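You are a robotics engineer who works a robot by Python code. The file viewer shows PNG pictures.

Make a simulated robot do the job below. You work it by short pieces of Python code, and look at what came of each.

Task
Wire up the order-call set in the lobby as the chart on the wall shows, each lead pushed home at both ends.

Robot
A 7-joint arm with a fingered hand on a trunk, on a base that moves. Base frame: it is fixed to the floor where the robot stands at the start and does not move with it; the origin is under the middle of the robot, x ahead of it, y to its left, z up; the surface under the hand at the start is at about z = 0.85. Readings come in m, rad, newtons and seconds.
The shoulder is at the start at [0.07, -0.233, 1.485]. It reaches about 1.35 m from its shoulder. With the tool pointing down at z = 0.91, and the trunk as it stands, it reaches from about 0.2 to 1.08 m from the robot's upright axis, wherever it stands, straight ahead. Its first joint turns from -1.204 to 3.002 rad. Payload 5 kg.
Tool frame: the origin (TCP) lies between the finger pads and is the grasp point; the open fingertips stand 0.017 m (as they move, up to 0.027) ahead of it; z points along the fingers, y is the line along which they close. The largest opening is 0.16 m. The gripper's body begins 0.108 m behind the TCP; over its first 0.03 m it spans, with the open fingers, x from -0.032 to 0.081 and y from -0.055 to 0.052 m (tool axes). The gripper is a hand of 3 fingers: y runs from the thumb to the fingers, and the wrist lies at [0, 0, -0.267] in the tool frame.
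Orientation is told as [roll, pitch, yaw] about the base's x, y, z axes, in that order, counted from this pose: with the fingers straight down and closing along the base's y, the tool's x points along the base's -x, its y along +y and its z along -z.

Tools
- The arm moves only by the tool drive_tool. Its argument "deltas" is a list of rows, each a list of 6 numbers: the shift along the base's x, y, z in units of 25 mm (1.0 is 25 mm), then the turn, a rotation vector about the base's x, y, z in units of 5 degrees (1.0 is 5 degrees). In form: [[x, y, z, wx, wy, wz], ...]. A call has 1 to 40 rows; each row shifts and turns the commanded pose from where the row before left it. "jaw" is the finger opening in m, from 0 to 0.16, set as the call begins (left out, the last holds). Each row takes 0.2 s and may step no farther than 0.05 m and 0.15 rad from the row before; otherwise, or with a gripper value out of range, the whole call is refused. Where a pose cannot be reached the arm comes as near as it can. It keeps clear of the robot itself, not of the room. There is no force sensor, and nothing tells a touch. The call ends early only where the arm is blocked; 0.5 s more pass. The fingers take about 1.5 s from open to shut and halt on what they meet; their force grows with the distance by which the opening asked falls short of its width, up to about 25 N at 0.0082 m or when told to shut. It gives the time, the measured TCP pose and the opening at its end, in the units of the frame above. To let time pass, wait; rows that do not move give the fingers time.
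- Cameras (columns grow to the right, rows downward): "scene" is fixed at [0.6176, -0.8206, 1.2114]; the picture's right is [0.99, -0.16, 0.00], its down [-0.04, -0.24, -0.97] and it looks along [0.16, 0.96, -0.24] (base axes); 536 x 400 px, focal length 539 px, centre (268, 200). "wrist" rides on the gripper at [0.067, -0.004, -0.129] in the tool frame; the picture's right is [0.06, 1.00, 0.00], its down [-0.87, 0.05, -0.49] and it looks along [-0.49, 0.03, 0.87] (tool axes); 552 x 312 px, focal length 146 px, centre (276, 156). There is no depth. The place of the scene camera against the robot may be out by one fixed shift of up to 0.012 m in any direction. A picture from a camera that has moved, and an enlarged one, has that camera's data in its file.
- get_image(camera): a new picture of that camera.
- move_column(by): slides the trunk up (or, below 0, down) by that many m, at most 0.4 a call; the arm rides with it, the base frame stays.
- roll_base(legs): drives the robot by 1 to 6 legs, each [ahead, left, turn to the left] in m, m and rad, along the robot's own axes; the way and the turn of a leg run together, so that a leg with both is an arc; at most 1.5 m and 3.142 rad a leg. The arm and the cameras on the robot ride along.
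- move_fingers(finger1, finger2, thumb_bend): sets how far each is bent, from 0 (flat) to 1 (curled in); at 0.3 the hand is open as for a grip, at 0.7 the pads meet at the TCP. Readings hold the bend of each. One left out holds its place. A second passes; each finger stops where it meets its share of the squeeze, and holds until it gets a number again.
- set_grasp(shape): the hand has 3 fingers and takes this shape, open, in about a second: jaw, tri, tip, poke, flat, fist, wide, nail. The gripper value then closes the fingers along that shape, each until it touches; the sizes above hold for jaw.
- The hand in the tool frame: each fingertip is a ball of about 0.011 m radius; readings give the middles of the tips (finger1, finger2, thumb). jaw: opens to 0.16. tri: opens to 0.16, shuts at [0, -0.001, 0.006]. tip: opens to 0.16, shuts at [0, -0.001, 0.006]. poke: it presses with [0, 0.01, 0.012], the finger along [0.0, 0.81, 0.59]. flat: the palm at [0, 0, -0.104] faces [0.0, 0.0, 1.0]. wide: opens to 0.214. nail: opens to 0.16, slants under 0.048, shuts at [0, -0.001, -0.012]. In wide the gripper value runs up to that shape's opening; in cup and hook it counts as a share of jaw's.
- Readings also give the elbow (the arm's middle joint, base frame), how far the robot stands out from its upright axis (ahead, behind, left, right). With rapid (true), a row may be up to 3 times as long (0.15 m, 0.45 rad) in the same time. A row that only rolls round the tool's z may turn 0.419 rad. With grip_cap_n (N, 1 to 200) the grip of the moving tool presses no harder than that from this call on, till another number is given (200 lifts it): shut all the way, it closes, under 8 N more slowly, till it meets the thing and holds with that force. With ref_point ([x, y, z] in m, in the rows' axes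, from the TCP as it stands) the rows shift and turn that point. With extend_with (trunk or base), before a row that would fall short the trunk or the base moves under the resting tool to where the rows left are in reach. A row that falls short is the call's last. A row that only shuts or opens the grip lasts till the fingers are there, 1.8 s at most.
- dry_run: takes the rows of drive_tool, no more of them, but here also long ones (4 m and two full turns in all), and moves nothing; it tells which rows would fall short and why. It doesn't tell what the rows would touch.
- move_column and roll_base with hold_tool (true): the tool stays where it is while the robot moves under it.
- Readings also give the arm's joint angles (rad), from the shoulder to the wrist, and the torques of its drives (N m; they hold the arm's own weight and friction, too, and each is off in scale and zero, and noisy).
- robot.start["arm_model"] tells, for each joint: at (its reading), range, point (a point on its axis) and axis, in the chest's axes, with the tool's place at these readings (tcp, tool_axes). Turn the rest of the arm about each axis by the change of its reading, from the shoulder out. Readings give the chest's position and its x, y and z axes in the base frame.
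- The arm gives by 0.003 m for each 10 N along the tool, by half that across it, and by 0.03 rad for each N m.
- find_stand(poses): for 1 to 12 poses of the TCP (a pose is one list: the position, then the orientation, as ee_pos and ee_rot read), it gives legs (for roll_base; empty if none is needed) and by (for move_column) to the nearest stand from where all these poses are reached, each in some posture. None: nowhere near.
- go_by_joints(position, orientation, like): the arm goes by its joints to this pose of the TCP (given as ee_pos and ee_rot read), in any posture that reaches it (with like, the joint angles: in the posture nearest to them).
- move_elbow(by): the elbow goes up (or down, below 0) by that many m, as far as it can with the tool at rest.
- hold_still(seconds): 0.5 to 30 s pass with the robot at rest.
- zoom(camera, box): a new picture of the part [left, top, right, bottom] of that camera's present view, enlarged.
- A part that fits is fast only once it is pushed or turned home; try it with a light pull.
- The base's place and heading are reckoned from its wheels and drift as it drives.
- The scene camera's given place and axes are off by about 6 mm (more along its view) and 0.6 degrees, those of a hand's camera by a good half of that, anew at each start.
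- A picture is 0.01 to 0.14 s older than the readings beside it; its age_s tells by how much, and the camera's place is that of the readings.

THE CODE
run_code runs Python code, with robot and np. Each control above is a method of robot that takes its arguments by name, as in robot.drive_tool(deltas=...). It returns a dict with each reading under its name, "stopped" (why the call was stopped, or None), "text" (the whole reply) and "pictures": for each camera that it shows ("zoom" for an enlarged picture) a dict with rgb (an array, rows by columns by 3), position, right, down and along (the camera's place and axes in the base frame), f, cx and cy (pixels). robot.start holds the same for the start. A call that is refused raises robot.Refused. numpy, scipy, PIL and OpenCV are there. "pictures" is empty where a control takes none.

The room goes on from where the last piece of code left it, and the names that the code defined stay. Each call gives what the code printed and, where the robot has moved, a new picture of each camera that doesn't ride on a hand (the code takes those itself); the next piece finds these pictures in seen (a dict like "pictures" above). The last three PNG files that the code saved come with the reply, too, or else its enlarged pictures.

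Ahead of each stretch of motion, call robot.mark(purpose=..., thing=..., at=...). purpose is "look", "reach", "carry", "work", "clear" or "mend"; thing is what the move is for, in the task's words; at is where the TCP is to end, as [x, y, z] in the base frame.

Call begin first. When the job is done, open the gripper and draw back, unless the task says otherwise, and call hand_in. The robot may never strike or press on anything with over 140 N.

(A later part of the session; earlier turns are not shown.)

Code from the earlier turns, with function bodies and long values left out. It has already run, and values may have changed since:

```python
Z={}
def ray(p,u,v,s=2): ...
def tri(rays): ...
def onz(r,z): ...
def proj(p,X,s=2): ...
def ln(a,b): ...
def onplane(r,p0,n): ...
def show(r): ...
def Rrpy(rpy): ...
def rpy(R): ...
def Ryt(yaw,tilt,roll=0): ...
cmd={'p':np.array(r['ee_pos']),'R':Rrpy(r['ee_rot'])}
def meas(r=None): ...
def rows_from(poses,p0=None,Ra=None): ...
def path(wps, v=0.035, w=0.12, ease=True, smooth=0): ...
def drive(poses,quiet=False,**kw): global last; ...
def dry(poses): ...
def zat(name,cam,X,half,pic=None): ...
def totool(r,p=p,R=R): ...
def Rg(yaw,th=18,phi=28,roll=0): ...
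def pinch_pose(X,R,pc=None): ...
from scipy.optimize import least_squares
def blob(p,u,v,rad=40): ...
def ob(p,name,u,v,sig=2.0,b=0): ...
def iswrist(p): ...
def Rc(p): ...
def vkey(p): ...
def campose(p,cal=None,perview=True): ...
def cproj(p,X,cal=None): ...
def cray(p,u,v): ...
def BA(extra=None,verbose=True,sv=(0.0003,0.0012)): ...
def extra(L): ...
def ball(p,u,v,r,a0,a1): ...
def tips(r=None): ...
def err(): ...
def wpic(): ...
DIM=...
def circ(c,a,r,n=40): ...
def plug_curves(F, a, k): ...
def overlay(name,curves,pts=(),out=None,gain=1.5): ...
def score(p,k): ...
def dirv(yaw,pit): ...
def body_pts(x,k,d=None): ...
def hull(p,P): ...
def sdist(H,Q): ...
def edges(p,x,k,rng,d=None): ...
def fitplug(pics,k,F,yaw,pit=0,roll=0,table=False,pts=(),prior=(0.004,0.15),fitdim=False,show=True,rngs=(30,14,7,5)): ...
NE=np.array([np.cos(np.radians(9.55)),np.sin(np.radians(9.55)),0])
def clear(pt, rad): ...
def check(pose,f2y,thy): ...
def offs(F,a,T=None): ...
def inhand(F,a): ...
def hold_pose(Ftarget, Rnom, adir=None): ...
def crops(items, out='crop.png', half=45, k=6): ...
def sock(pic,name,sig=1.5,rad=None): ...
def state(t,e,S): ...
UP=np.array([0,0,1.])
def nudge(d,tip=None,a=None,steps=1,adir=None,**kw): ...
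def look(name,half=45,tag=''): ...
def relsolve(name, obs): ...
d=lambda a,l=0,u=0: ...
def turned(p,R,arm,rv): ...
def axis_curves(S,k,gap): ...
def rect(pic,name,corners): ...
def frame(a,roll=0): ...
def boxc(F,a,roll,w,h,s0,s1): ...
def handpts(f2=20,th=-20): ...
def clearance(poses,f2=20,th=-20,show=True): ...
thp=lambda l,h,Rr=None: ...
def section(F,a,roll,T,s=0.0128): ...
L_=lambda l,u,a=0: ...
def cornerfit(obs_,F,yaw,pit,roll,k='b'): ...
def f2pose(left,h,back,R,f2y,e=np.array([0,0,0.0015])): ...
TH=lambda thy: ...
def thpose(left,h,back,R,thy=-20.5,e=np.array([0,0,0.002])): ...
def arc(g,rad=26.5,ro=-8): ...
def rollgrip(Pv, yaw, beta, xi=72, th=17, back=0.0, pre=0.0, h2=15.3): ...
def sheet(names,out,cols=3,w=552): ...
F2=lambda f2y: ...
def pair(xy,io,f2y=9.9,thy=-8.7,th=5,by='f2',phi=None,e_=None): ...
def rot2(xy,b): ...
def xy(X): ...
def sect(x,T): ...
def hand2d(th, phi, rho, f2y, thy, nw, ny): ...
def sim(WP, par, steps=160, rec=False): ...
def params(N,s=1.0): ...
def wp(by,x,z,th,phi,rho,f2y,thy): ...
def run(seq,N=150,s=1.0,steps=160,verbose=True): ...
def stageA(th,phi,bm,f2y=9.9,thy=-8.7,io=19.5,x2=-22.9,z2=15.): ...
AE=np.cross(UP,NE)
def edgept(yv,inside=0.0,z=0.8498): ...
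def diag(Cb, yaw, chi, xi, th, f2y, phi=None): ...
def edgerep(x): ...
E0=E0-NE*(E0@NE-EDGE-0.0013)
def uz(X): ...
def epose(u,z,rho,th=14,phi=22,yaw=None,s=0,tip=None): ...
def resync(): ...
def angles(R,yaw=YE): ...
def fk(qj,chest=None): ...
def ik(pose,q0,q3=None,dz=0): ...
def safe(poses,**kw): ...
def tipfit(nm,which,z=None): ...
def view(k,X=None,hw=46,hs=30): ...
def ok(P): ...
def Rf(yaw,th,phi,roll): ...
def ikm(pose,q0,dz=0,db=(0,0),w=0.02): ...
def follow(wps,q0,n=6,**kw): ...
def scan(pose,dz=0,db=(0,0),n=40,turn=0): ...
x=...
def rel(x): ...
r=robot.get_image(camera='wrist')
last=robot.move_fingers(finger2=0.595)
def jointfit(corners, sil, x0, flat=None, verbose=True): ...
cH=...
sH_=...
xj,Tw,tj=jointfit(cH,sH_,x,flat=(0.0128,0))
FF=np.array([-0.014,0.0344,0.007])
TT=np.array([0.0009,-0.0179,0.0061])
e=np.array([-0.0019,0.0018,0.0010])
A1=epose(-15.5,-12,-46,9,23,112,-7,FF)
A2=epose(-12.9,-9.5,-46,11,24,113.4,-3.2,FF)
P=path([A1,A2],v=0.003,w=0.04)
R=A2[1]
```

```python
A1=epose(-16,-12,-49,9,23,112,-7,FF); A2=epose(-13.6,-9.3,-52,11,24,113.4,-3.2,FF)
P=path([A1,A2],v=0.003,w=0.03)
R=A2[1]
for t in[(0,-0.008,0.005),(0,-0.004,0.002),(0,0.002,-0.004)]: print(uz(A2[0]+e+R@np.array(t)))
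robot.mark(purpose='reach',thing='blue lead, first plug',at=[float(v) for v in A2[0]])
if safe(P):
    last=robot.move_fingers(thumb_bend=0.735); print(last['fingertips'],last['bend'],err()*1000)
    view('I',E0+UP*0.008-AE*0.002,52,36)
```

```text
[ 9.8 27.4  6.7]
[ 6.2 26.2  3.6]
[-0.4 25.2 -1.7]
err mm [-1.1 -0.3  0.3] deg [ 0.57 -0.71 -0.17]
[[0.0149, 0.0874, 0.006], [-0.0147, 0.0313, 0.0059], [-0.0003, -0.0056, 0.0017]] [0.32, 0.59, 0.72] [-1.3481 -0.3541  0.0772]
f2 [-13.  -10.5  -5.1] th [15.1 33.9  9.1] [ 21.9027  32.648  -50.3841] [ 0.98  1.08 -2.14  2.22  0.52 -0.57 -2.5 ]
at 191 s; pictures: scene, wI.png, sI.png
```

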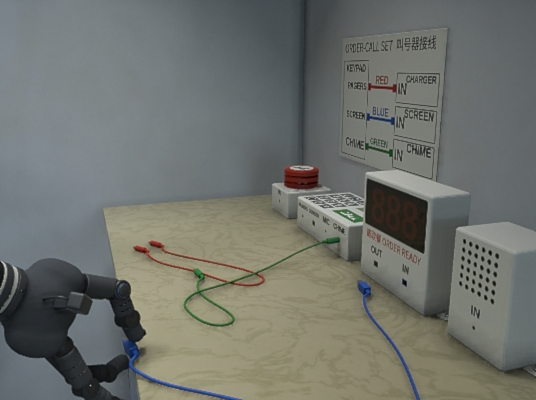

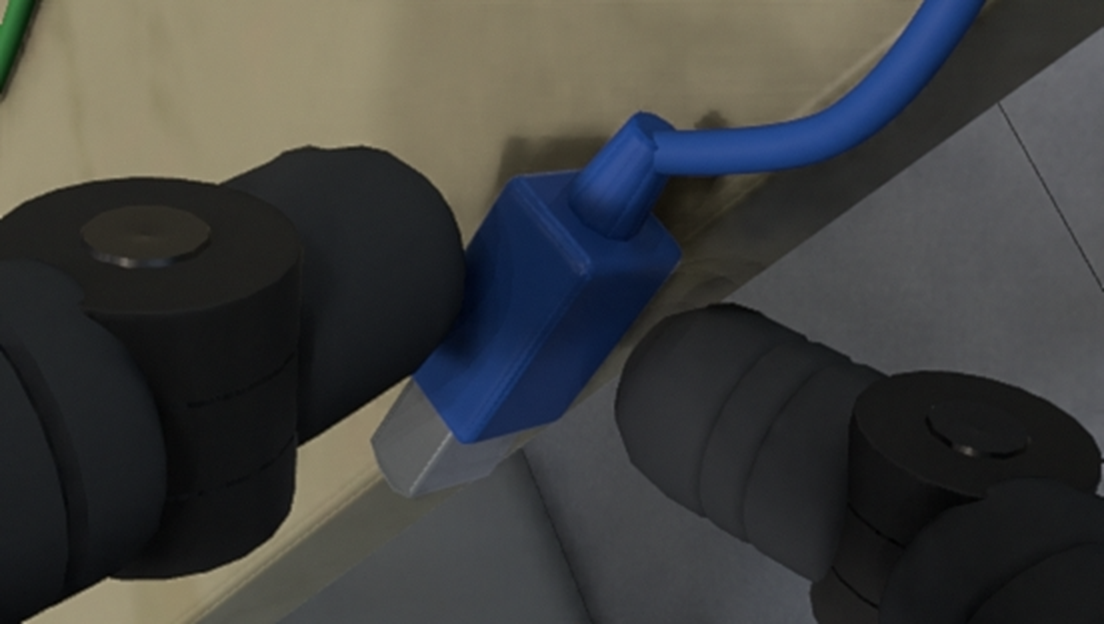

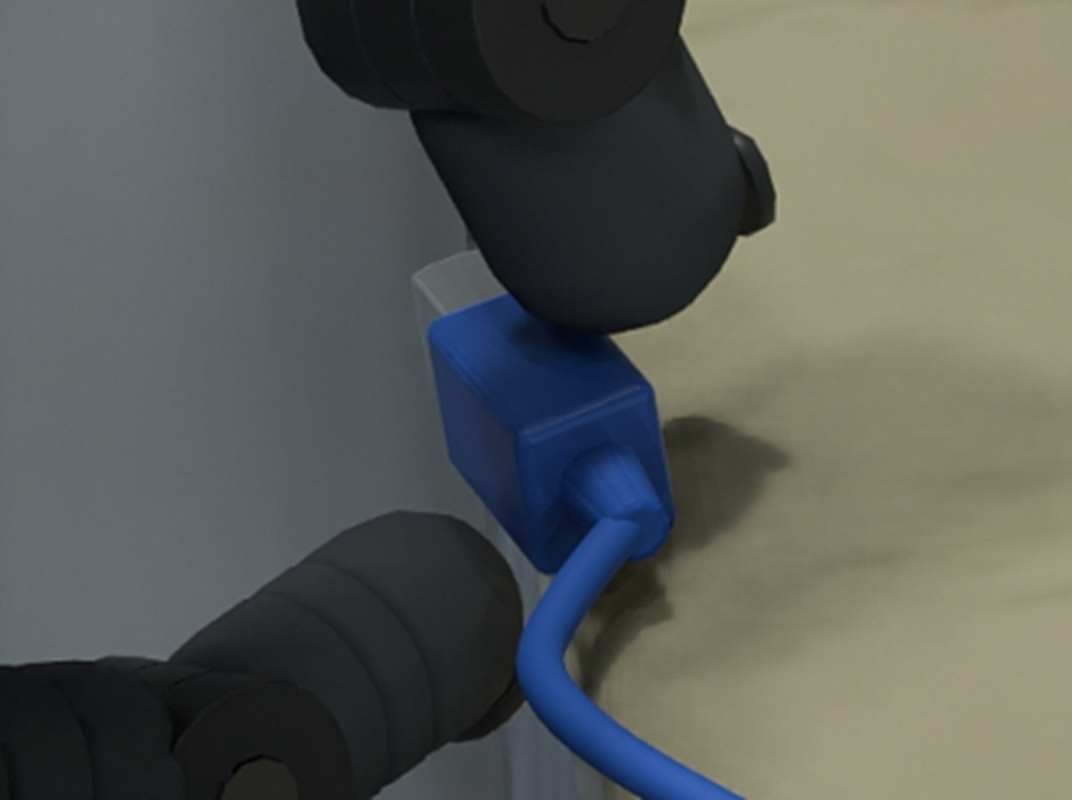

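```python
cI=[('wI',0,1,1,466,442),('wI',0,1,-1,556,417),('wI',0.0255,-1,1,514,178),('wI',0.0255,1,1,586,270),('wI',0.0255,1,-1,682,253),
 ('sI',0,1,1,431,328),('sI',0,1,-1,451,458),('sI',0.0255,1,1,523,437),('sI',0.0255,-1,1,651,386),('sI',0.0255,1,-1,543,572),('sI',0.0255,-1,-1,674,517)]
sI_=[('sI',2,u,v) for u,v in[(500,283),(530,314),(600,333),(660,322),(705,288),(735,240)]]+[('sI',1,u,v) for u,v in[(402,511),(455,518),(495,546),(519,590)]]+[('wI',2,u,v) for u,v in[(365,147),(415,168),(448,210),(464,265),(458,315)]]+[('wI',1,u,v) for u,v in[(720,303),(670,316),(632,352),(615,403),(628,455)]]
xj,Tw,tj=jointfit(cI,sI_,xj[:6],flat=(0.0128,0))
```

```text
plug [-3.2  6.8 12.1] [113.2  -2.2  -5.9] hand shift [-1.   0.9  1. ] tips [[-14.7, 33.8, 6.5], [0.1, -4.6, 2.7]] rms 0.88
f2 uz [-14.4  -8.9  -3.4] left/up/behind [ 16.1 -14.6  11.8]
th uz [ 6.3 26.4  2.9] left/up/behind [-9.  18.3 12. ]
chi 37 gap 1.6 | xi 76 gap -0.3 | iota 52.7 | th_eff 12.5
  s 0 [[-8.5, -1.2], [3.7, 0.1], [2.1, 14.7]] (BL,BR,TR)
  s 0.0128 [[-5.5, -0.7], [6.7, 0.6], [5.2, 15.2]] (BL,BR,TR)
  s 0.0255 [[-2.5, -0.2], [9.7, 1.1], [8.2, 15.7]] (BL,BR,TR)
at 191 s; pictures: none, as the robot has not moved
```

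```python
last=robot.move_fingers(finger2=0.545); print(last['fingertips'],last['bend'])
FF=np.array([-0.0147,last['fingertips'][1][1]+0.0025,0.0062]); TT=np.array([0,-0.0046,0.0027]); e=np.array([-0.0023,0.0006,0.0010])
A2=epose(-12.0,-9.3,-50,13,23,113.2,-2.2,FF)
R=A2[1]
for t in[(0,-0.0046,0.0027),(0,0.002,-0.001),(0,0.006,-0.004),(0.015,0.0874,0.006)]: print(uz(A2[0]+e+R@np.array(t)))
P=path([A2],v=0.003,w=0.03); print(len(P),ok(P))
```

```text
[[0.0149, 0.0874, 0.006], [-0.0149, 0.042, 0.0061], [-0.0003, -0.0056, 0.0017]] [0.32, 0.54, 0.72]
[15.2 32.7  9.3]
[10.  30.   4.5]
[ 6.3 28.9  1.4]
[-12.  -36.9 -46.5]
7 OK
at 192 s; pictures: scene
```

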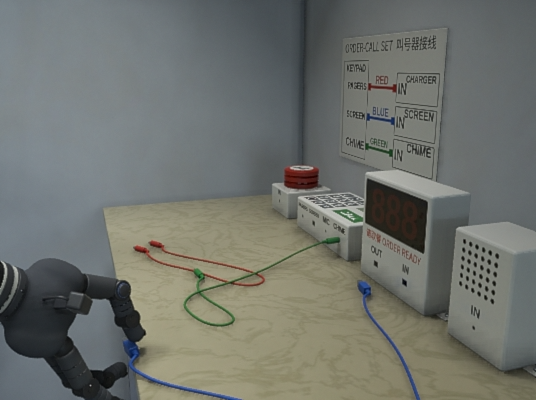

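```python
A2=epose(-12.0,-9.3,-50,12.5,21.5,113.2,-2.2,FF); R=A2[1]
for t in[(0,0.002,-0.001),(0,0.006,-0.004),(0.015,0.091,0.006)]: print(uz(A2[0]+e+R@np.array(t)))
last=robot.move_fingers(finger1=0.30)
robot.mark(purpose='reach',thing='blue lead, first plug',at=[float(v) for v in A2[0]])
if safe(path([A2],v=0.003,w=0.03)):
    last=robot.move_fingers(thumb_bend=0.775); print(last['fingertips'],last['bend'],err()*1000)
    view('J',E0+UP*0.008-AE*0.002,52,36)
```

```text
[10.5 29.9  3.6]
[ 6.7 28.7  0.5]
[-14.9 -40.2 -47.8]
err mm [-2.1 -2.2 -0.7] deg [-0.04 -0.45 -0.13]
[[0.0151, 0.09, 0.0056], [-0.0152, 0.0414, 0.0089], [0.0006, 0.0018, -0.0031]] [0.3, 0.54, 0.77] [-4.1574 -2.873   0.0989]
f2 [-14.3 -10.3  -5.2] th [13.4 31.7  5. ] [ 22.6677  30.7519 -47.4194] [ 1.03  1.08 -2.12  2.23  0.39 -0.59 -2.35]
at 196 s; pictures: scene, wJ.png, sJ.png
```

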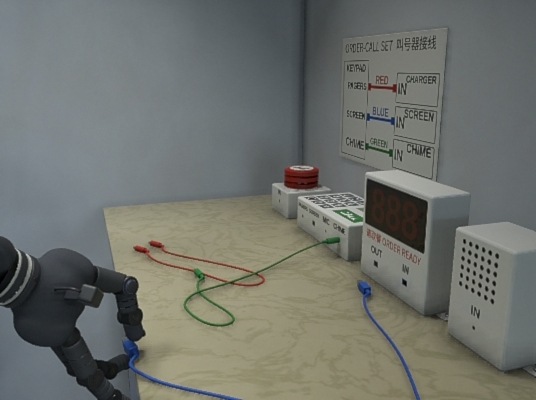

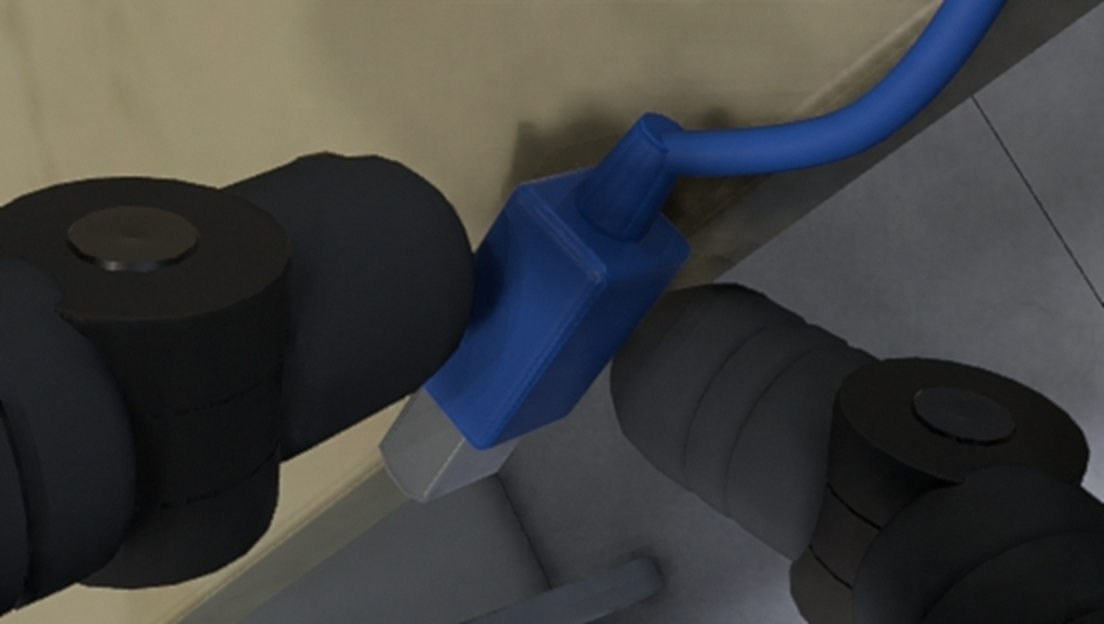

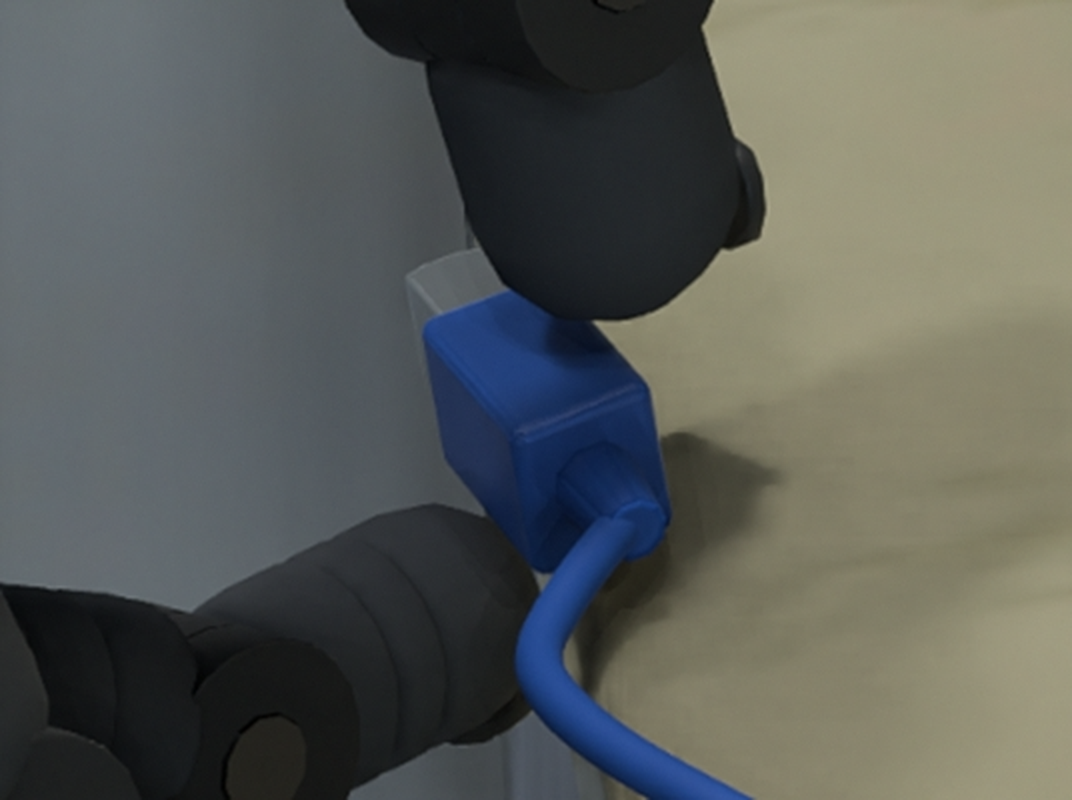

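```python
cJ=[('wJ',0,1,1,480,448),('wJ',0,1,-1,567,413),('wJ',0.0255,-1,1,520,186),('wJ',0.0255,1,1,602,277),('wJ',0.0255,1,-1,690,247),
 ('sJ',0,1,1,425,328),('sJ',0,1,-1,446,458),('sJ',0.0255,1,1,516,436),('sJ',0.0255,-1,1,646,385),('sJ',0.0255,1,-1,539,571),('sJ',0.0255,-1,-1,670,516)]
sJ_=[('sJ',2,u,v) for u,v in[(480,245),(510,288),(560,315),(620,319),(675,300),(715,262)]]+[('sJ',1,u,v) for u,v in[(430,503),(480,513),(515,540),(538,585)]]+[('wJ',2,u,v) for u,v in[(385,157),(430,182),(460,222),(474,275),(467,325)]]+[('wJ',1,u,v) for u,v in[(730,283),(680,288),(612,370),(618,420),(645,457)]]
xj,Tw,tj=jointfit(cJ,sJ_,xj[:6],flat=(0.0128,0))
print(last['joint torques'],last['joint angles'],last['chest position'],last['trunk travel left (down, up)'])
print(last['text'][:1500])
```

```text
plug [-3.7  6.8 12.3] [113.5  -2.5  -5.9] hand shift [-0.9  1.6  1.4] tips [[-15.0, 43.1, 8.8], [0.0, 4.6, -1.6]] rms 0.88
f2 uz [-12.7  -9.6  -1.5] left/up/behind [ 13.8 -15.5  10.5]
th uz [ 5.9 28.7  0.7] left/up/behind [-8.7 20.6 14.5]
chi 48 gap 0.5 | xi 80 gap 1.9 | iota 58.1 | th_eff 13.7
  s 0 [[-9.0, -1.2], [3.3, 0.1], [1.6, 14.7]] (BL,BR,TR)
  s 0.0128 [[-5.9, -0.7], [6.3, 0.6], [4.7, 15.3]] (BL,BR,TR)
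  s 0.0255 [[-2.9, -0.1], [9.4, 1.2], [7.8, 15.8]] (BL,BR,TR)
[32.59, 12.28, 13.96, 10.11, 3.83, 0.96, 0.34] [1.035, 1.084, -2.122, 2.234, 0.387, -0.586, -2.354] [0.0032, -0.0079, 1.4828] [-0.875, 0.065]
clock: 196.3
ee_pos: [0.5511, -0.1589, 0.8797]
ee_rot: [-0.887, 0.153, 2.377]
finger_gap: 0.075
shape: fingers
bend: [0.3, 0.54, 0.77]
fingertips: [[0.0151, 0.09, 0.0056], [-0.0152, 0.0414, 0.0089], [0.0006, 0.0018, -0.0031]]
joint angles: [1.035, 1.084, -2.122, 2.234, 0.387, -0.586, -2.354]
joint torques: [32.59, 12.28, 13.96, 10.11, 3.83, 0.96, 0.34]
elbow: [0.3137, -0.7156, 1.3193]
trunk travel left (down, up): [-0.875, 0.065]
robot x, y, heading: [-0.0001, -0.0002, -0.001]
stands out: [0.567, 0.28, 0.28, 0.814]
chest position: [0.0032, -0.0079, 1.4828]
chest axes: [[1.0, -0.0001, -0.0019], [0.0001, 1.0, 0.0052], [0.0019, -0.0052, 1.0]]
at 196 s; pictures: none, as the robot has not moved
```

```python
p,R=meas(); v0=R.T@(Tw[1]-Tw[0]); print('thumb from f2, tool',np.round(v0*1000,1), angles(R,113.2),angles(cmd['R'],113.2))
dR0=R@cmd['R'].T
a0=dirv(np.radians(113.5),0); n0,_=frame(a0)
def closing(th,phi,rho,f2=(-12.5,-8.6,-2.0)):
    Rn=dR0@Rg(113.2,th,phi,rho); F2w=E0+(NE*f2[0]+UP*f2[1]+AE*f2[2])/1000; C=xj[:3].copy(); C[2]=0.8498+0.00735; C=C+NE*0.0007
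    g=lambda X:np.array([(X-C)@n0,X[2]-C[2],-(X-C)@a0])*1000
    f=g(F2w); print('th,phi,rho',th,phi,rho,'f2',np.round(f,1),'elev %.0f gap %.1f'%(np.degrees(np.arctan2(-f[1]-7.35,f[0]-6.35)),np.hypot(f[1]+7.35,f[0]-6.35)-10.5),
      'x.in %.2f z.in %.2f y.in %.2f'%(Rn[:,0]@NE,Rn[:,2]@NE,Rn[:,1]@NE),'f1',uz(F2w+Rn@np.array([0.03,0.047,0])))
    for b in(0.775,0.785,0.795,0.805,0.815):
        db=b-0.775; v=v0+np.array([0,0.22*db,-0.125*db]); t=g(F2w+Rn@v); q=t[:2]-[-6.35,7.35]
        print('  ',b,np.round(t,1),'xi %.0f gap %.1f iota %.0f d %.1f'%(np.degrees(np.arctan2(q[1],-q[0])),(np.linalg.norm(q) if q[0]<0 else q[1])-11.6,np.degrees(np.arctan2(t[1]-f[1],f[0]-t[0])),np.linalg.norm(v)*1000))
    return Rn
closing(3,27,-43); closing(3,27,-45); closing(6,29,-44);
```

```text
thumb from f2, tool [ 15.  -38.5 -10.4] [ 12.3661  21.3436 -50.2685] [ 12.5  21.5 -50. ]
th,phi,rho 3 27 -43 f2 [ 12.7 -16.   11.6] elev 54 gap 0.2 x.in 0.56 z.in 0.65 y.in -0.51 f1 [-19.7 -29.8 -53.1]
   0.775 [-10.   20.    8.3] xi 74 gap 1.6 iota 58 d 42.6
   0.785 [-7.8 19.5  9.3] xi 83 gap 0.6 iota 60 d 41.0
   0.795 [-5.5 19.  10.3] xi 94 gap 0.1 iota 63 d 39.5
   0.805 [-3.3 18.6 11.4] xi 105 gap -0.4 iota 65 d 38.0
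   0.815 [-1.  18.1 12.4] xi 116 gap -0.9 iota 68 d 36.7
th,phi,rho 3 27 -45 f2 [ 12.7 -16.   11.6] elev 54 gap 0.2 x.in 0.55 z.in 0.68 y.in -0.49 f1 [-19.  -30.5 -52.9]
   0.775 [-8.8 20.8  8.2] xi 80 gap 2.0 iota 60 d 42.6
   0.785 [-6.5 20.2  9.3] xi 89 gap 1.3 iota 62 d 41.0
   0.795 [-4.3 19.7 10.3] xi 100 gap 0.7 iota 65 d 39.5
   0.805 [-2.1 19.1 11.4] xi 110 gap 0.2 iota 67 d 38.0
   0.815 [ 0.2 18.6 12.4] xi 120 gap -0.4 iota 70 d 36.7
th,phi,rho 6 29 -44 f2 [ 12.7 -16.   11.6] elev 54 gap 0.2 x.in 0.60 z.in 0.65 y.in -0.46 f1 [-16.2 -30.8 -53. ]
   0.775 [-9.1 20.5  7.4] xi 78 gap 1.8 iota 59 d 42.6
   0.785 [-6.9 20.   8.6] xi 88 gap 1.0 iota 61 d 41.0
   0.795 [-4.7 19.4  9.7] xi 98 gap 0.5 iota 64 d 39.5
   0.805 [-2.5 18.9 10.9] xi 108 gap -0.1 iota 66 d 38.0
   0.815 [-0.4 18.4 12.1] xi 119 gap -0.6 iota 69 d 36.7
at 196 s; pictures: none, as the robot has not moved
```

```python
FF=np.array([-0.0147,0.031,0.0062]); TT=np.array([0,-0.0155,0.0053]); e=np.array([-0.0026,0.0004,0.0010])
A2=epose(-13.8,-11,-44.5,13,25,113.4,-2.2,FF); R=A2[1]
print('thumb',uz(A2[0]+e+R@TT),'f2 now-bent',uz(A2[0]+e+R@np.array([-0.015,0.044,0.006])),'f1',uz(A2[0]+e+R@np.array([0.015,0.091,0.006])))
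P=path([A2],v=0.003,w=0.03); print(len(P),ok(P))
print([uz(q[0]+e+q[1]@TT).tolist() for q in P])
```

```text
thumb [16.7 24.5 11.5] f2 now-bent [-20.2 -20.   -9.1] f1 [-22.7 -48.6 -56.9]
7 OK
[[21.7, 38.3, 14.0], [21.0, 36.4, 13.6], [19.9, 33.4, 13.1], [18.9, 30.5, 12.5], [17.8, 27.5, 12.0], [17.1, 25.5, 11.6], [16.7, 24.5, 11.5]]
at 196 s; pictures: scene
```

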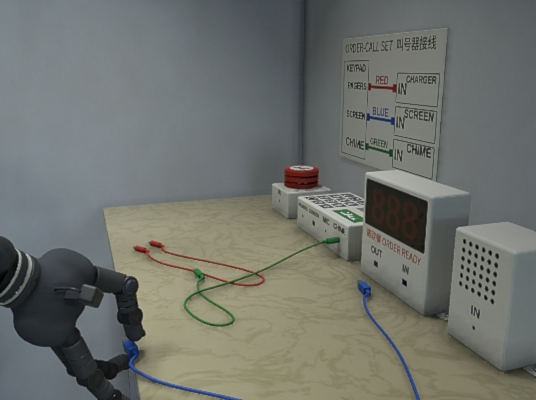

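```python
robot.mark(purpose='reach',thing='blue lead, first plug',at=[float(v) for v in A2[0]])
last=robot.move_fingers(thumb_bend=0.69)
if safe(P):
    last=robot.move_fingers(finger2=0.61); print(last['fingertips'],last['bend'],err()*1000)
    view('K',E0+UP*0.008-AE*0.002,56,36)
```

```text
err mm [-0.8 -1.  -1.5] deg [ 0.48 -0.82 -0.28]
[[0.0151, 0.09, 0.0056], [-0.0149, 0.0266, 0.0058], [0.0002, -0.0142, 0.0048]] [0.3, 0.62, 0.69] [-3.1279 -2.6683 -2.9201]
f2 [-14.6 -15.1  -5. ] th [15.6 20.7  8.5] [ 22.4598  35.3739 -41.7777] [ 1.09  1.08 -2.13  2.22  0.23 -0.6  -2.28]
at 201 s; pictures: scene, wK.png, sK.png
```

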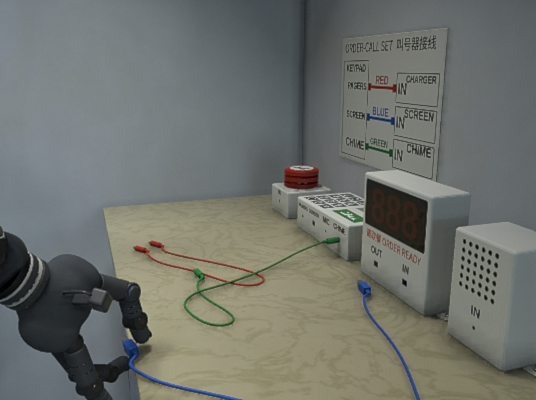

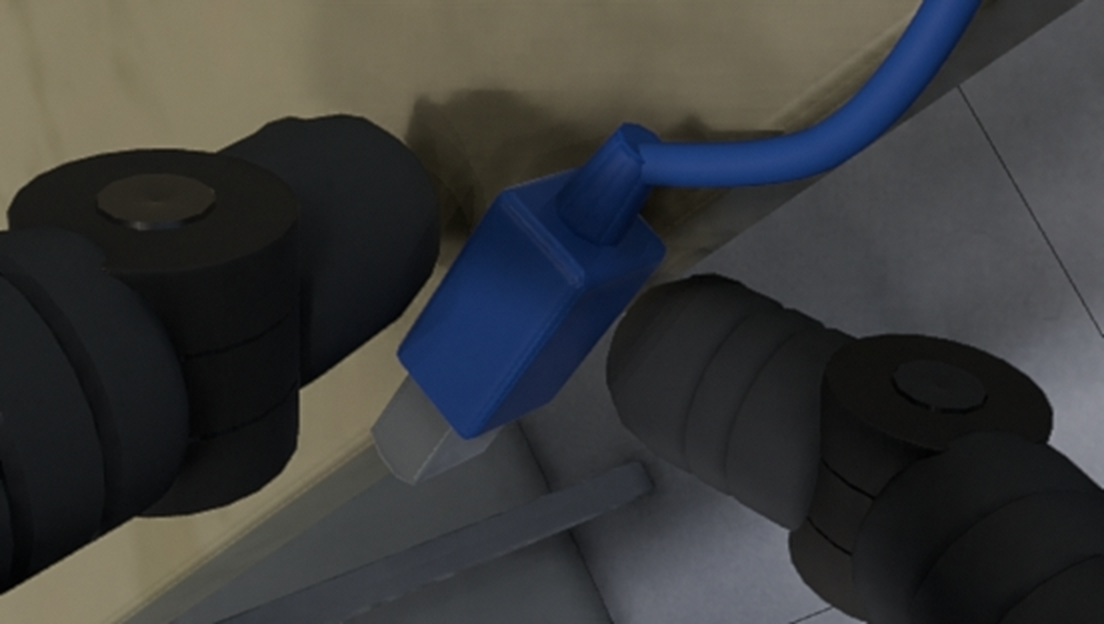

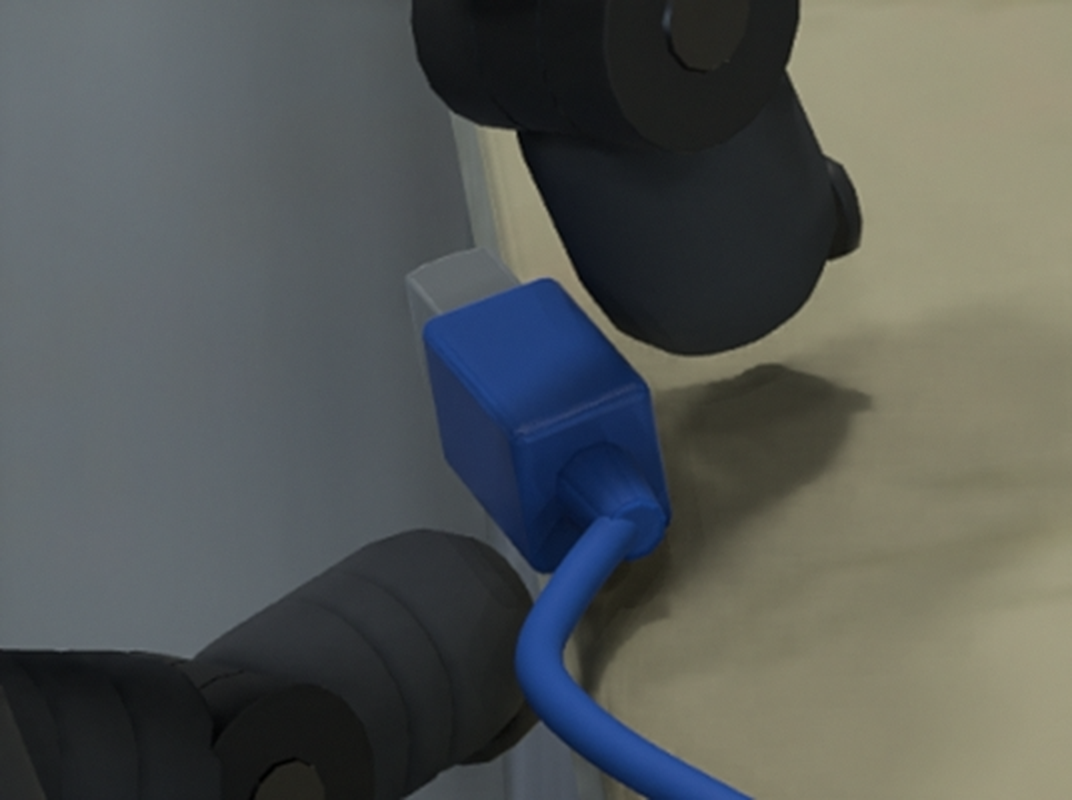

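```python
cK=[('wK',0,-1,1,398,356),('wK',0,1,1,467,437),('wK',0,1,-1,549,398),('wK',0.0255,-1,1,504,191),('wK',0.0255,1,1,581,283),('wK',0.0255,1,-1,665,251),
 ('sK',0,1,1,425,328),('sK',0,-1,1,550,279),('sK',0,1,-1,446,458),('sK',0.0255,1,1,516,436),('sK',0.0255,-1,1,646,385),('sK',0.0255,1,-1,539,571),('sK',0.0255,-1,-1,670,516)]
sK_=[('sK',2,u,v) for u,v in[(585,288),(620,332),(690,355),(745,344),(795,314),(822,270)]]+[('sK',1,u,v) for u,v in[(420,529),(470,537),(508,563),(530,600)]]+[('wK',2,u,v) for u,v in[(350,114),(395,135),(427,172),(440,220),(432,268)]]+[('wK',1,u,v) for u,v in[(705,274),(655,287),(620,323),(607,372),(622,422)]]
xj,Tw,tj=jointfit(cK,sK_,xj[:6],flat=(0.0128,0))
print(last['joint torques'],last['chest position'])
```

```text
plug [-3.8  6.7 12.2] [113.6  -2.6  -5.6] hand shift [-1.7  0.6  0.5] tips [[-14.2, 26.4, 7.1], [1.0, -14.5, 6.2]] rms 0.86
f2 uz [-13.3 -11.9  -1.7] left/up/behind [ 14.4 -17.7  10.4]
th uz [14.7 20.   8.4] left/up/behind [-18.2  11.2   8.8]
chi 52 gap 2.6 | xi 18 gap 0.9 | iota 41.5 | th_eff 14.6
  s 0 [[-9.1, -1.2], [3.1, -0.0], [1.6, 14.6]] (BL,BR,TR)
  s 0.0128 [[-6.0, -0.7], [6.2, 0.6], [4.7, 15.2]] (BL,BR,TR)
  s 0.0255 [[-2.9, -0.1], [9.3, 1.1], [7.8, 15.7]] (BL,BR,TR)
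[32.77, 12.06, 15.82, 10.25, 4.63, 0.76, 0.34] [0.0032, -0.0069, 1.4832]
at 201 s; pictures: none, as the robot has not moved
```

```python
FF=np.array([-0.0145,0.0265,0.0065]); TT=np.array([0.0005,-0.0145,0.0055])
def relmove(du,dz,ds,th=None,phi=None,rho=None,yaw=113.4,base=None):
    p0,R0=base or (cmd['p'],cmd['R']); an=angles(R0,yaw); R1=Rg(yaw,an[0] if th is None else th,an[1] if phi is None else phi,an[2] if rho is None else rho)
    return (p0+R0@FF+(NE*du+UP*dz+AE*ds)/1000-R1@FF,R1)
A1=relmove(-2.2,-0.3,-1.0); A2=relmove(-2.3,4.2,-1.8,rho=-45.5)
P=path([A1,A2],v=0.0009,w=0.02); print(len(P))
robot.mark(purpose='reach',thing='blue lead, first plug',at=[float(v) for v in A2[0]])
safe(P); last=robot.hold_still(seconds=0.5); print(err()*1000,last['fingertips'],last['joint torques'])
view('L',E0+UP*0.008-AE*0.002,56,36)
```

```text
11
err mm [-1.9 -0.9 -0.8] deg [ 0.43 -0.72 -0.33]
[-1.9502 -0.935  -0.9193] [[0.0151, 0.09, 0.0056], [-0.0153, 0.0297, 0.0057], [0.0002, -0.0142, 0.0048]] [25.37, 14.61, 11.0, 11.5, 2.61, 0.39, 0.16]
f2 [-12.9  -6.   -2.8] th [14.2 26.8  7.2] [ 22.6309  34.9923 -43.2448] [ 1.07  1.09 -2.12  2.23  0.27 -0.59 -2.32]
at 204 s; pictures: scene, wL.png, sL.png
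```

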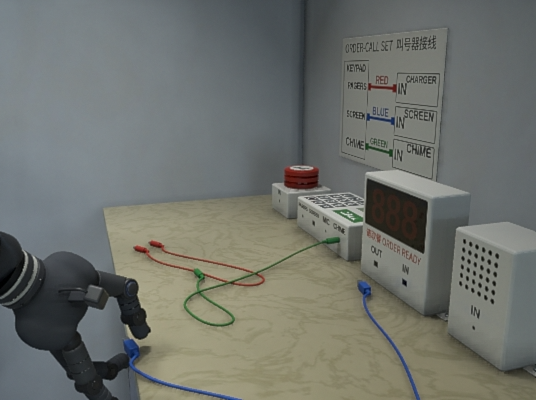

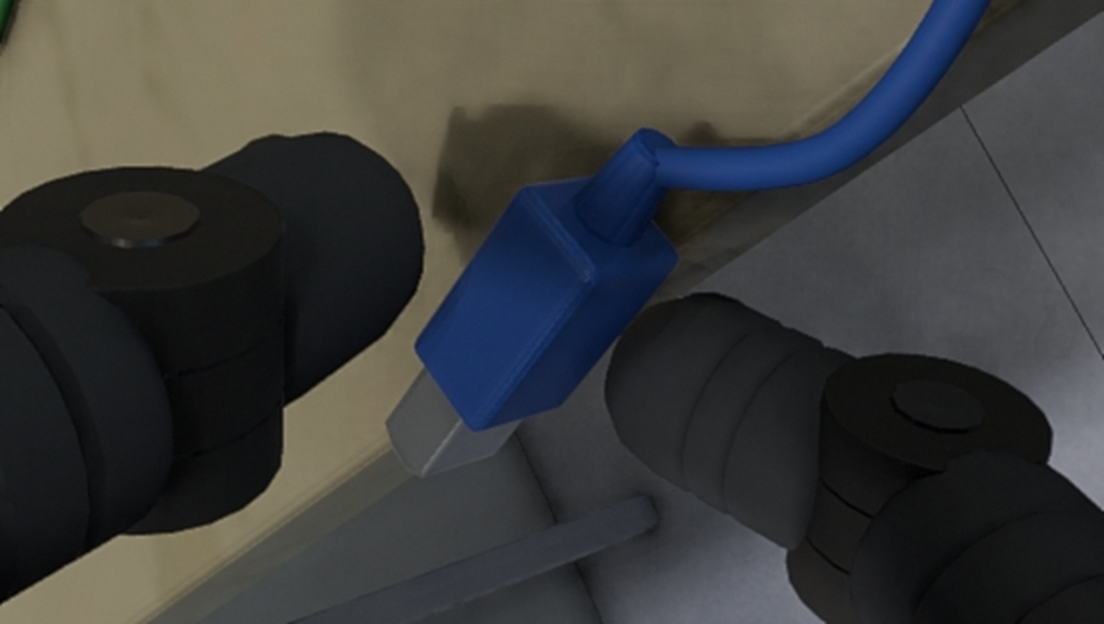

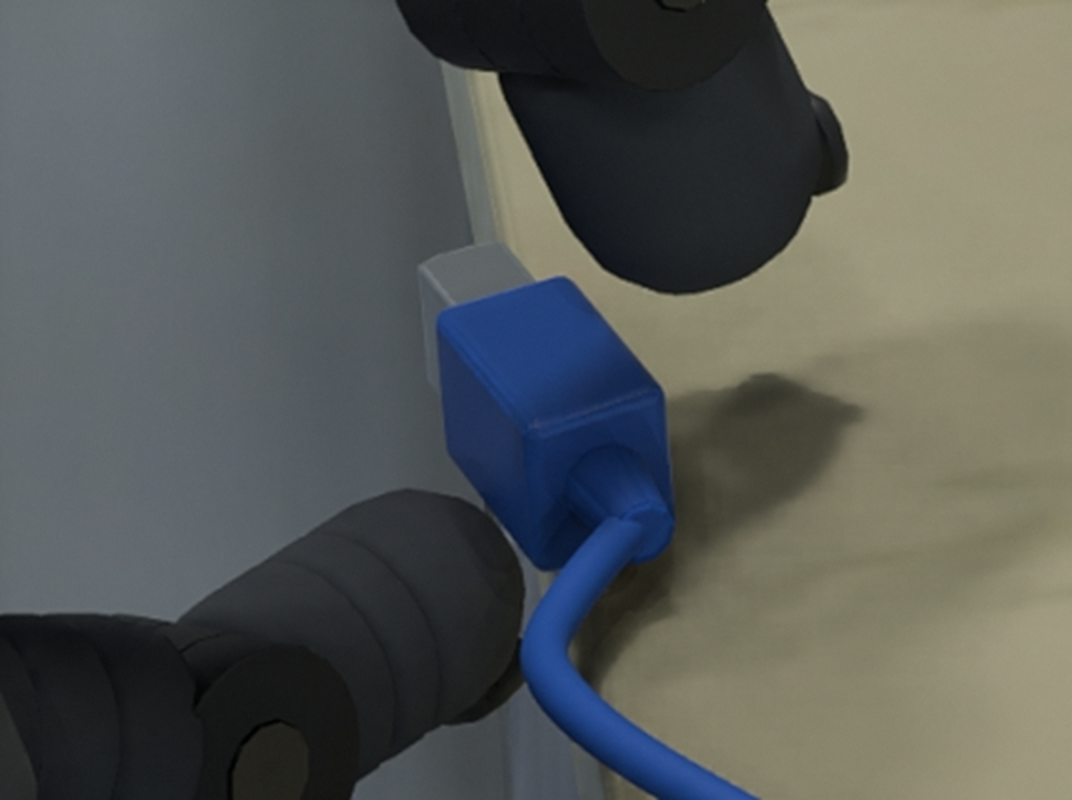

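```python
cL=[('wL',0,-1,1,416,348),('wL',0,1,1,475,431),('wL',0,1,-1,558,404),('wL',0.0255,-1,1,522,188),('wL',0.0255,1,1,590,277),('wL',0.0255,1,-1,677,256),
 ('sL',0,1,1,439,317),('sL',0,-1,1,565,278),('sL',0,1,-1,447,450),('sL',0.0255,1,1,531,427),('sL',0.0255,-1,1,661,388),('sL',0.0255,1,-1,543,569),('sL',0.0255,-1,-1,674,523)]
sL_=[('sL',2,u,v) for u,v in[(570,228),(605,270),(675,294),(730,283),(780,252),(806,210)]]+[('sL',1,u,v) for u,v in[(408,489),(458,497),(497,523),(520,565)]]+[('wL',2,u,v) for u,v in[(330,132),(378,152),(410,190),(424,240),(416,287)]]+[('wL',1,u,v) for u,v in[(703,293),(653,306),(617,343),(604,392),(620,442)]]
xj,Tw,tj=jointfit(cL,sL_,xj[:6],flat=(0.0128,-1))
```

```text
plug [-3.   6.8 12.5] [113.6  -1.7  -1.2] hand shift [-0.7  1.6  1.7] tips [[-14.2, 29.8, 7.2], [1.0, -12.5, 6.2]] rms 0.84
f2 uz [-14.1  -7.1  -2.8] left/up/behind [ 14.8 -14.   11.7]
th uz [13.7 26.6  7.7] left/up/behind [-15.4  19.2   9.3]
chi 38 gap 0.3 | xi 53 gap 3.3 | iota 47.7 | th_eff 13.9
  s 0 [[-8.9, -0.7], [3.4, -0.4], [3.0, 14.3]] (BL,BR,TR)
  s 0.0128 [[-5.8, -0.3], [6.5, -0.0], [6.1, 14.7]] (BL,BR,TR)
  s 0.0255 [[-2.7, 0.1], [9.6, 0.4], [9.2, 15.0]] (BL,BR,TR)
at 204 s; pictures: none, as the robot has not moved
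```

```python
FF=np.array([-0.0145,0.029,0.0065])
A=relmove(0.9,0.6,0.2,rho=-46.8)
robot.mark(purpose='reach',thing='blue lead, first plug',at=[float(v) for v in A[0]])
safe(path([A],v=0.0006,w=0.01))
last=robot.move_fingers(thumb_bend=0.713); print(err()*1000,last['fingertips'],last['joint torques'])
view('M',E0+UP*0.008-AE*0.002,56,36)
```

```text
err mm [-1.4 -0.6  0.2] deg [ 0.4  -0.62 -0.14]
[-1.8293 -0.8327  0.5716] [[0.0151, 0.09, 0.0056], [-0.0148, 0.0281, 0.0068], [0.0, -0.0096, 0.0037]] [28.04, 15.22, 10.99, 12.15, 2.75, 0.36, 0.38]
f2 [-13.1  -5.6  -4. ] th [14.5 29.5  7.3] [ 22.8781  35.0381 -44.2076] [ 1.06  1.1  -2.12  2.23  0.3  -0.58 -2.34]
at 206 s; pictures: scene, wM.png, sM.png
```

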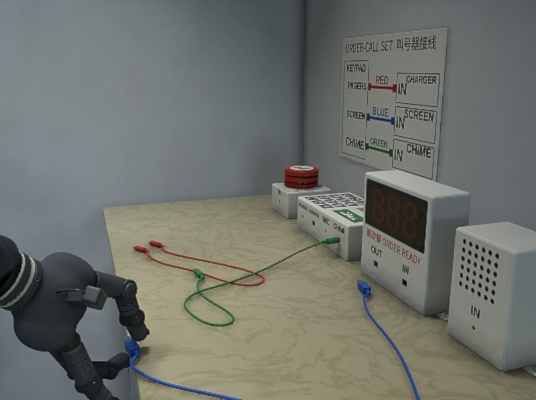

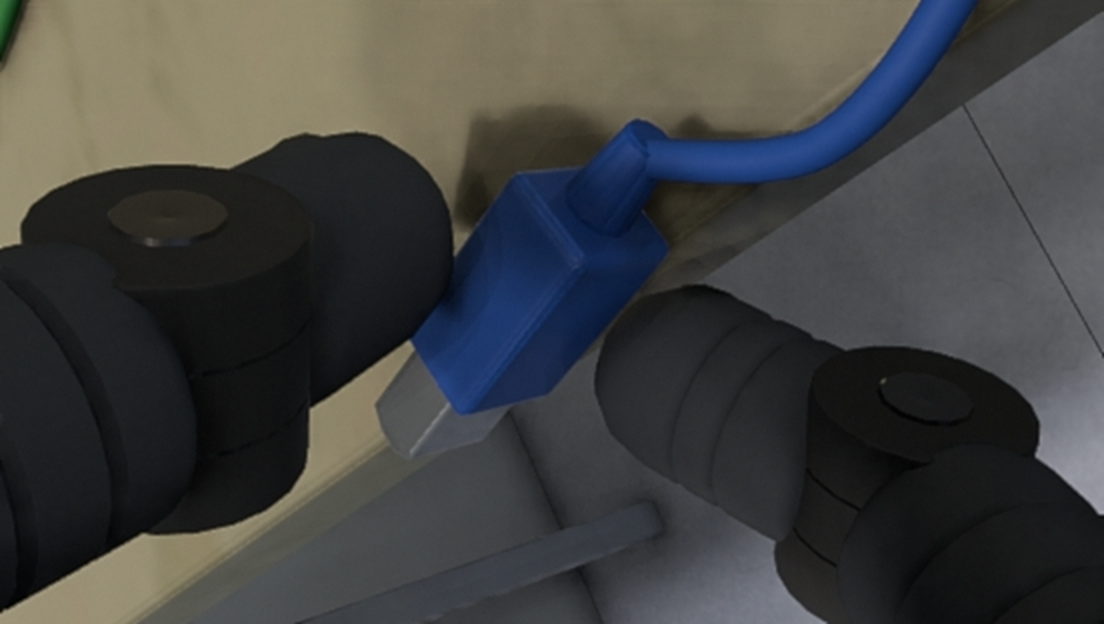

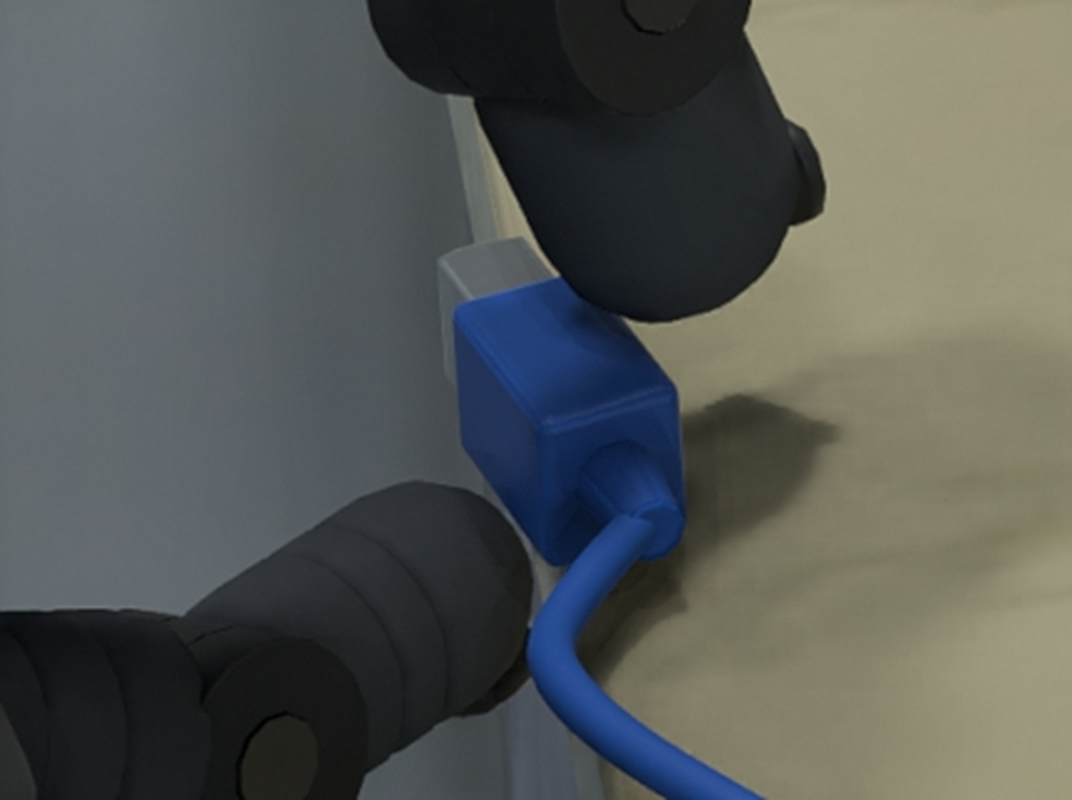

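```python
cM=[('wM',0,1,1,464,413),('wM',0,1,-1,547,392),('wM',0.0255,-1,1,514,174),('wM',0.0255,1,1,577,263),('wM',0.0255,1,-1,668,247),
 ('sM',0,1,1,456,311),('sM',0,1,-1,461,444),('sM',0.0255,1,1,546,424),('sM',0.0255,-1,1,676,386),('sM',0.0255,1,-1,555,564),('sM',0.0255,-1,-1,685,521)]
sM_=[('sM',2,u,v) for u,v in[(545,255),(582,298),(652,322),(707,311),(757,280),(783,238)]]+[('sM',1,u,v) for u,v in[(416,481),(466,490),(505,516),(528,558)]]+[('wM',2,u,v) for u,v in[(358,132),(406,152),(438,190),(453,240),(446,287)]]+[('wM',1,u,v) for u,v in[(693,285),(643,298),(607,335),(595,385),(610,435)]]
xj,Tw,tj=jointfit(cM,sM_,xj[:6],flat=(0.0128,-1))
```

```text
plug [-1.5  7.1 12.8] [113.   -1.1  -0.6] hand shift [-1.1  1.7  1.2] tips [[-14.0, 30.7, 8.0], [1.3, -7.5, 5.5]] rms 0.91
f2 uz [-13.4  -6.6  -2.8] left/up/behind [ 15.3 -13.7  12.2]
th uz [11.3 25.6  4.9] left/up/behind [-10.8  18.3  11. ]
chi 35 gap 0.4 | xi 68 gap 0.2 | iota 50.8 | th_eff 13.9
  s 0 [[-7.6, -0.4], [4.7, -0.2], [4.5, 14.5]] (BL,BR,TR)
  s 0.0128 [[-4.6, -0.1], [7.7, 0.0], [7.5, 14.7]] (BL,BR,TR)
  s 0.0255 [[-1.7, 0.1], [10.7, 0.2], [10.5, 14.9]] (BL,BR,TR)
at 206 s; pictures: none, as the robot has not moved
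```

```python
last=robot.move_fingers(thumb_bend=0.70)
A1=relmove(0.1,-1.2,0,rho=-45); A=relmove(1.0,-1.1,0.2,rho=-41.5)
robot.mark(purpose='reach',thing='blue lead, first plug',at=[float(v) for v in A[0]])
safe(path([A1,A],v=0.0008,w=0.025))
last=robot.move_fingers(thumb_bend=0.712); print(err()*1000,last['fingertips'],last['joint torques'])
view('N',E0+UP*0.008-AE*0.002,56,36)
```

```text
err mm [-1.6 -0.8 -0.5] deg [ 0.6  -0.52 -0.24]
[-1.1717 -0.5865 -0.4731] [[0.0151, 0.09, 0.0056], [-0.015, 0.0291, 0.0062], [0.0001, -0.0097, 0.0039]] [28.15, 13.52, 9.95, 10.32, 2.47, 0.19, 0.06]
f2 [-11.4  -7.8  -3.5] th [19.2 24.5  8.3] [ 22.0776  35.66   -39.0076] [ 1.12  1.08 -2.11  2.23  0.12 -0.61 -2.19]
at 210 s; pictures: scene, wN.png, sN.png
```

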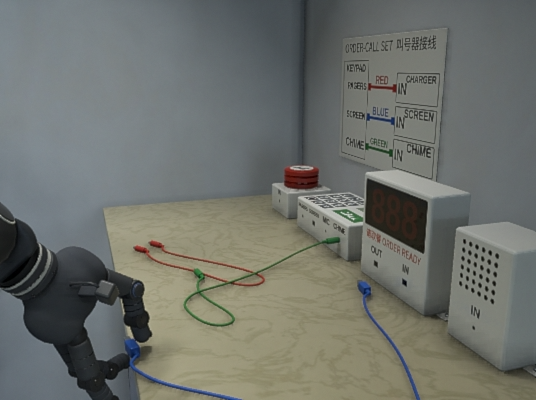

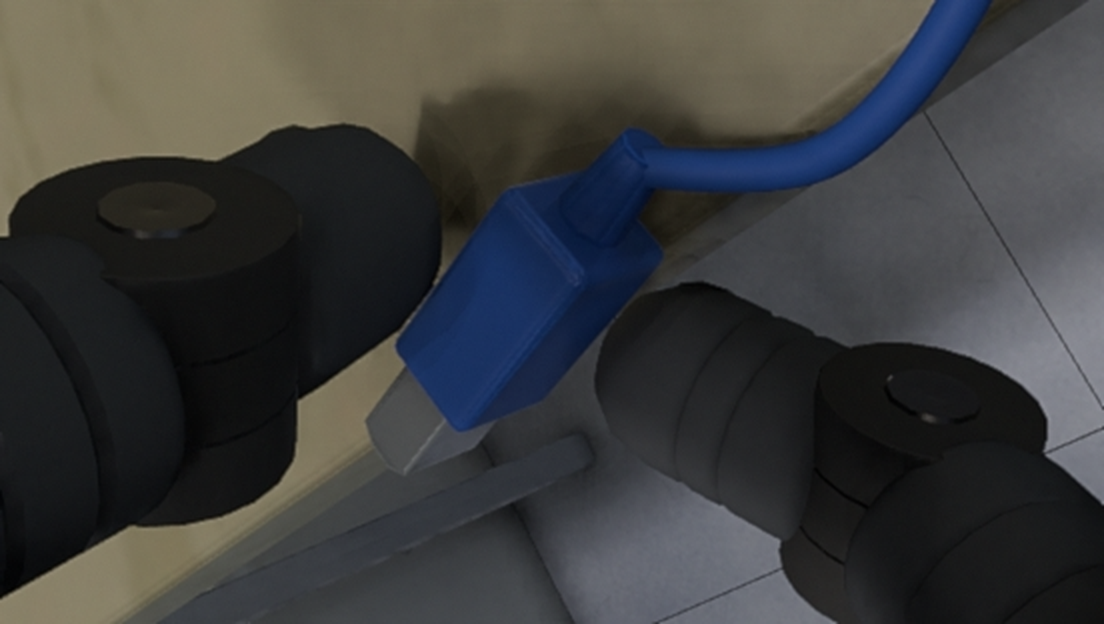

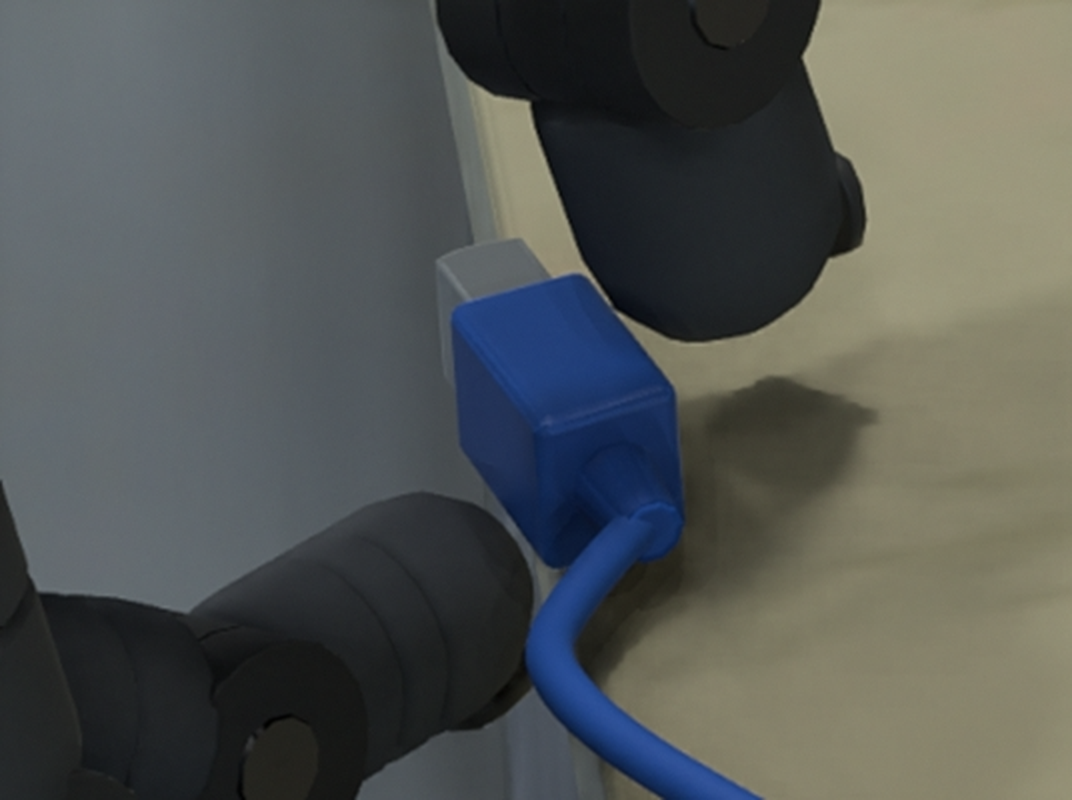

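```python
cN=[('wN',0,-1,1,397,345),('wN',0,1,1,460,430),('wN',0,1,-1,542,397),('wN',0.0255,-1,1,507,190),('wN',0.0255,1,1,579,279),('wN',0.0255,1,-1,662,254),
 ('sN',0,1,1,454,313),('sN',0,-1,1,581,275),('sN',0,1,-1,460,445),('sN',0.0255,1,1,544,425),('sN',0.0255,-1,1,673,387),('sN',0.0255,1,-1,554,566),('sN',0.0255,-1,-1,684,521)]
sN_=[('sN',2,u,v) for u,v in[(586,265),(625,318),(695,341),(750,331),(800,300),(826,260)]]+[('sN',1,u,v) for u,v in[(420,492),(468,501),(506,527),(529,568)]]+[('wN',2,u,v) for u,v in[(345,124),(394,144),(427,182),(442,230),(436,275)]]+[('wN',1,u,v) for u,v in[(693,282),(643,295),(607,332),(595,382),(610,431)]]
xj,Tw,tj=jointfit(cN,sN_,xj[:6],flat=(0.0128,-1))
```

```text
plug [-1.7  6.9 12.7] [112.8  -1.5  -0.5] hand shift [-0.3  0.6  0.9] tips [[-15.5, 30.4, 5.8], [-0.4, -9.0, 4.4]] rms 0.82
f2 uz [-13.3  -7.5  -3. ] left/up/behind [ 15.1 -14.6  12.2]
th uz [15.1 22.3  6.3] left/up/behind [-15.   15.1  10.4]
chi 40 gap 0.8 | xi 42 gap 0.0 | iota 44.6 | th_eff 14.5
  s 0 [[-7.7, -0.5], [4.6, -0.4], [4.4, 14.3]] (BL,BR,TR)
  s 0.0128 [[-4.8, -0.2], [7.6, -0.1], [7.3, 14.6]] (BL,BR,TR)
  s 0.0255 [[-1.9, 0.1], [10.5, 0.3], [10.3, 15.0]] (BL,BR,TR)
at 210 s; pictures: none, as the robot has not moved
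```

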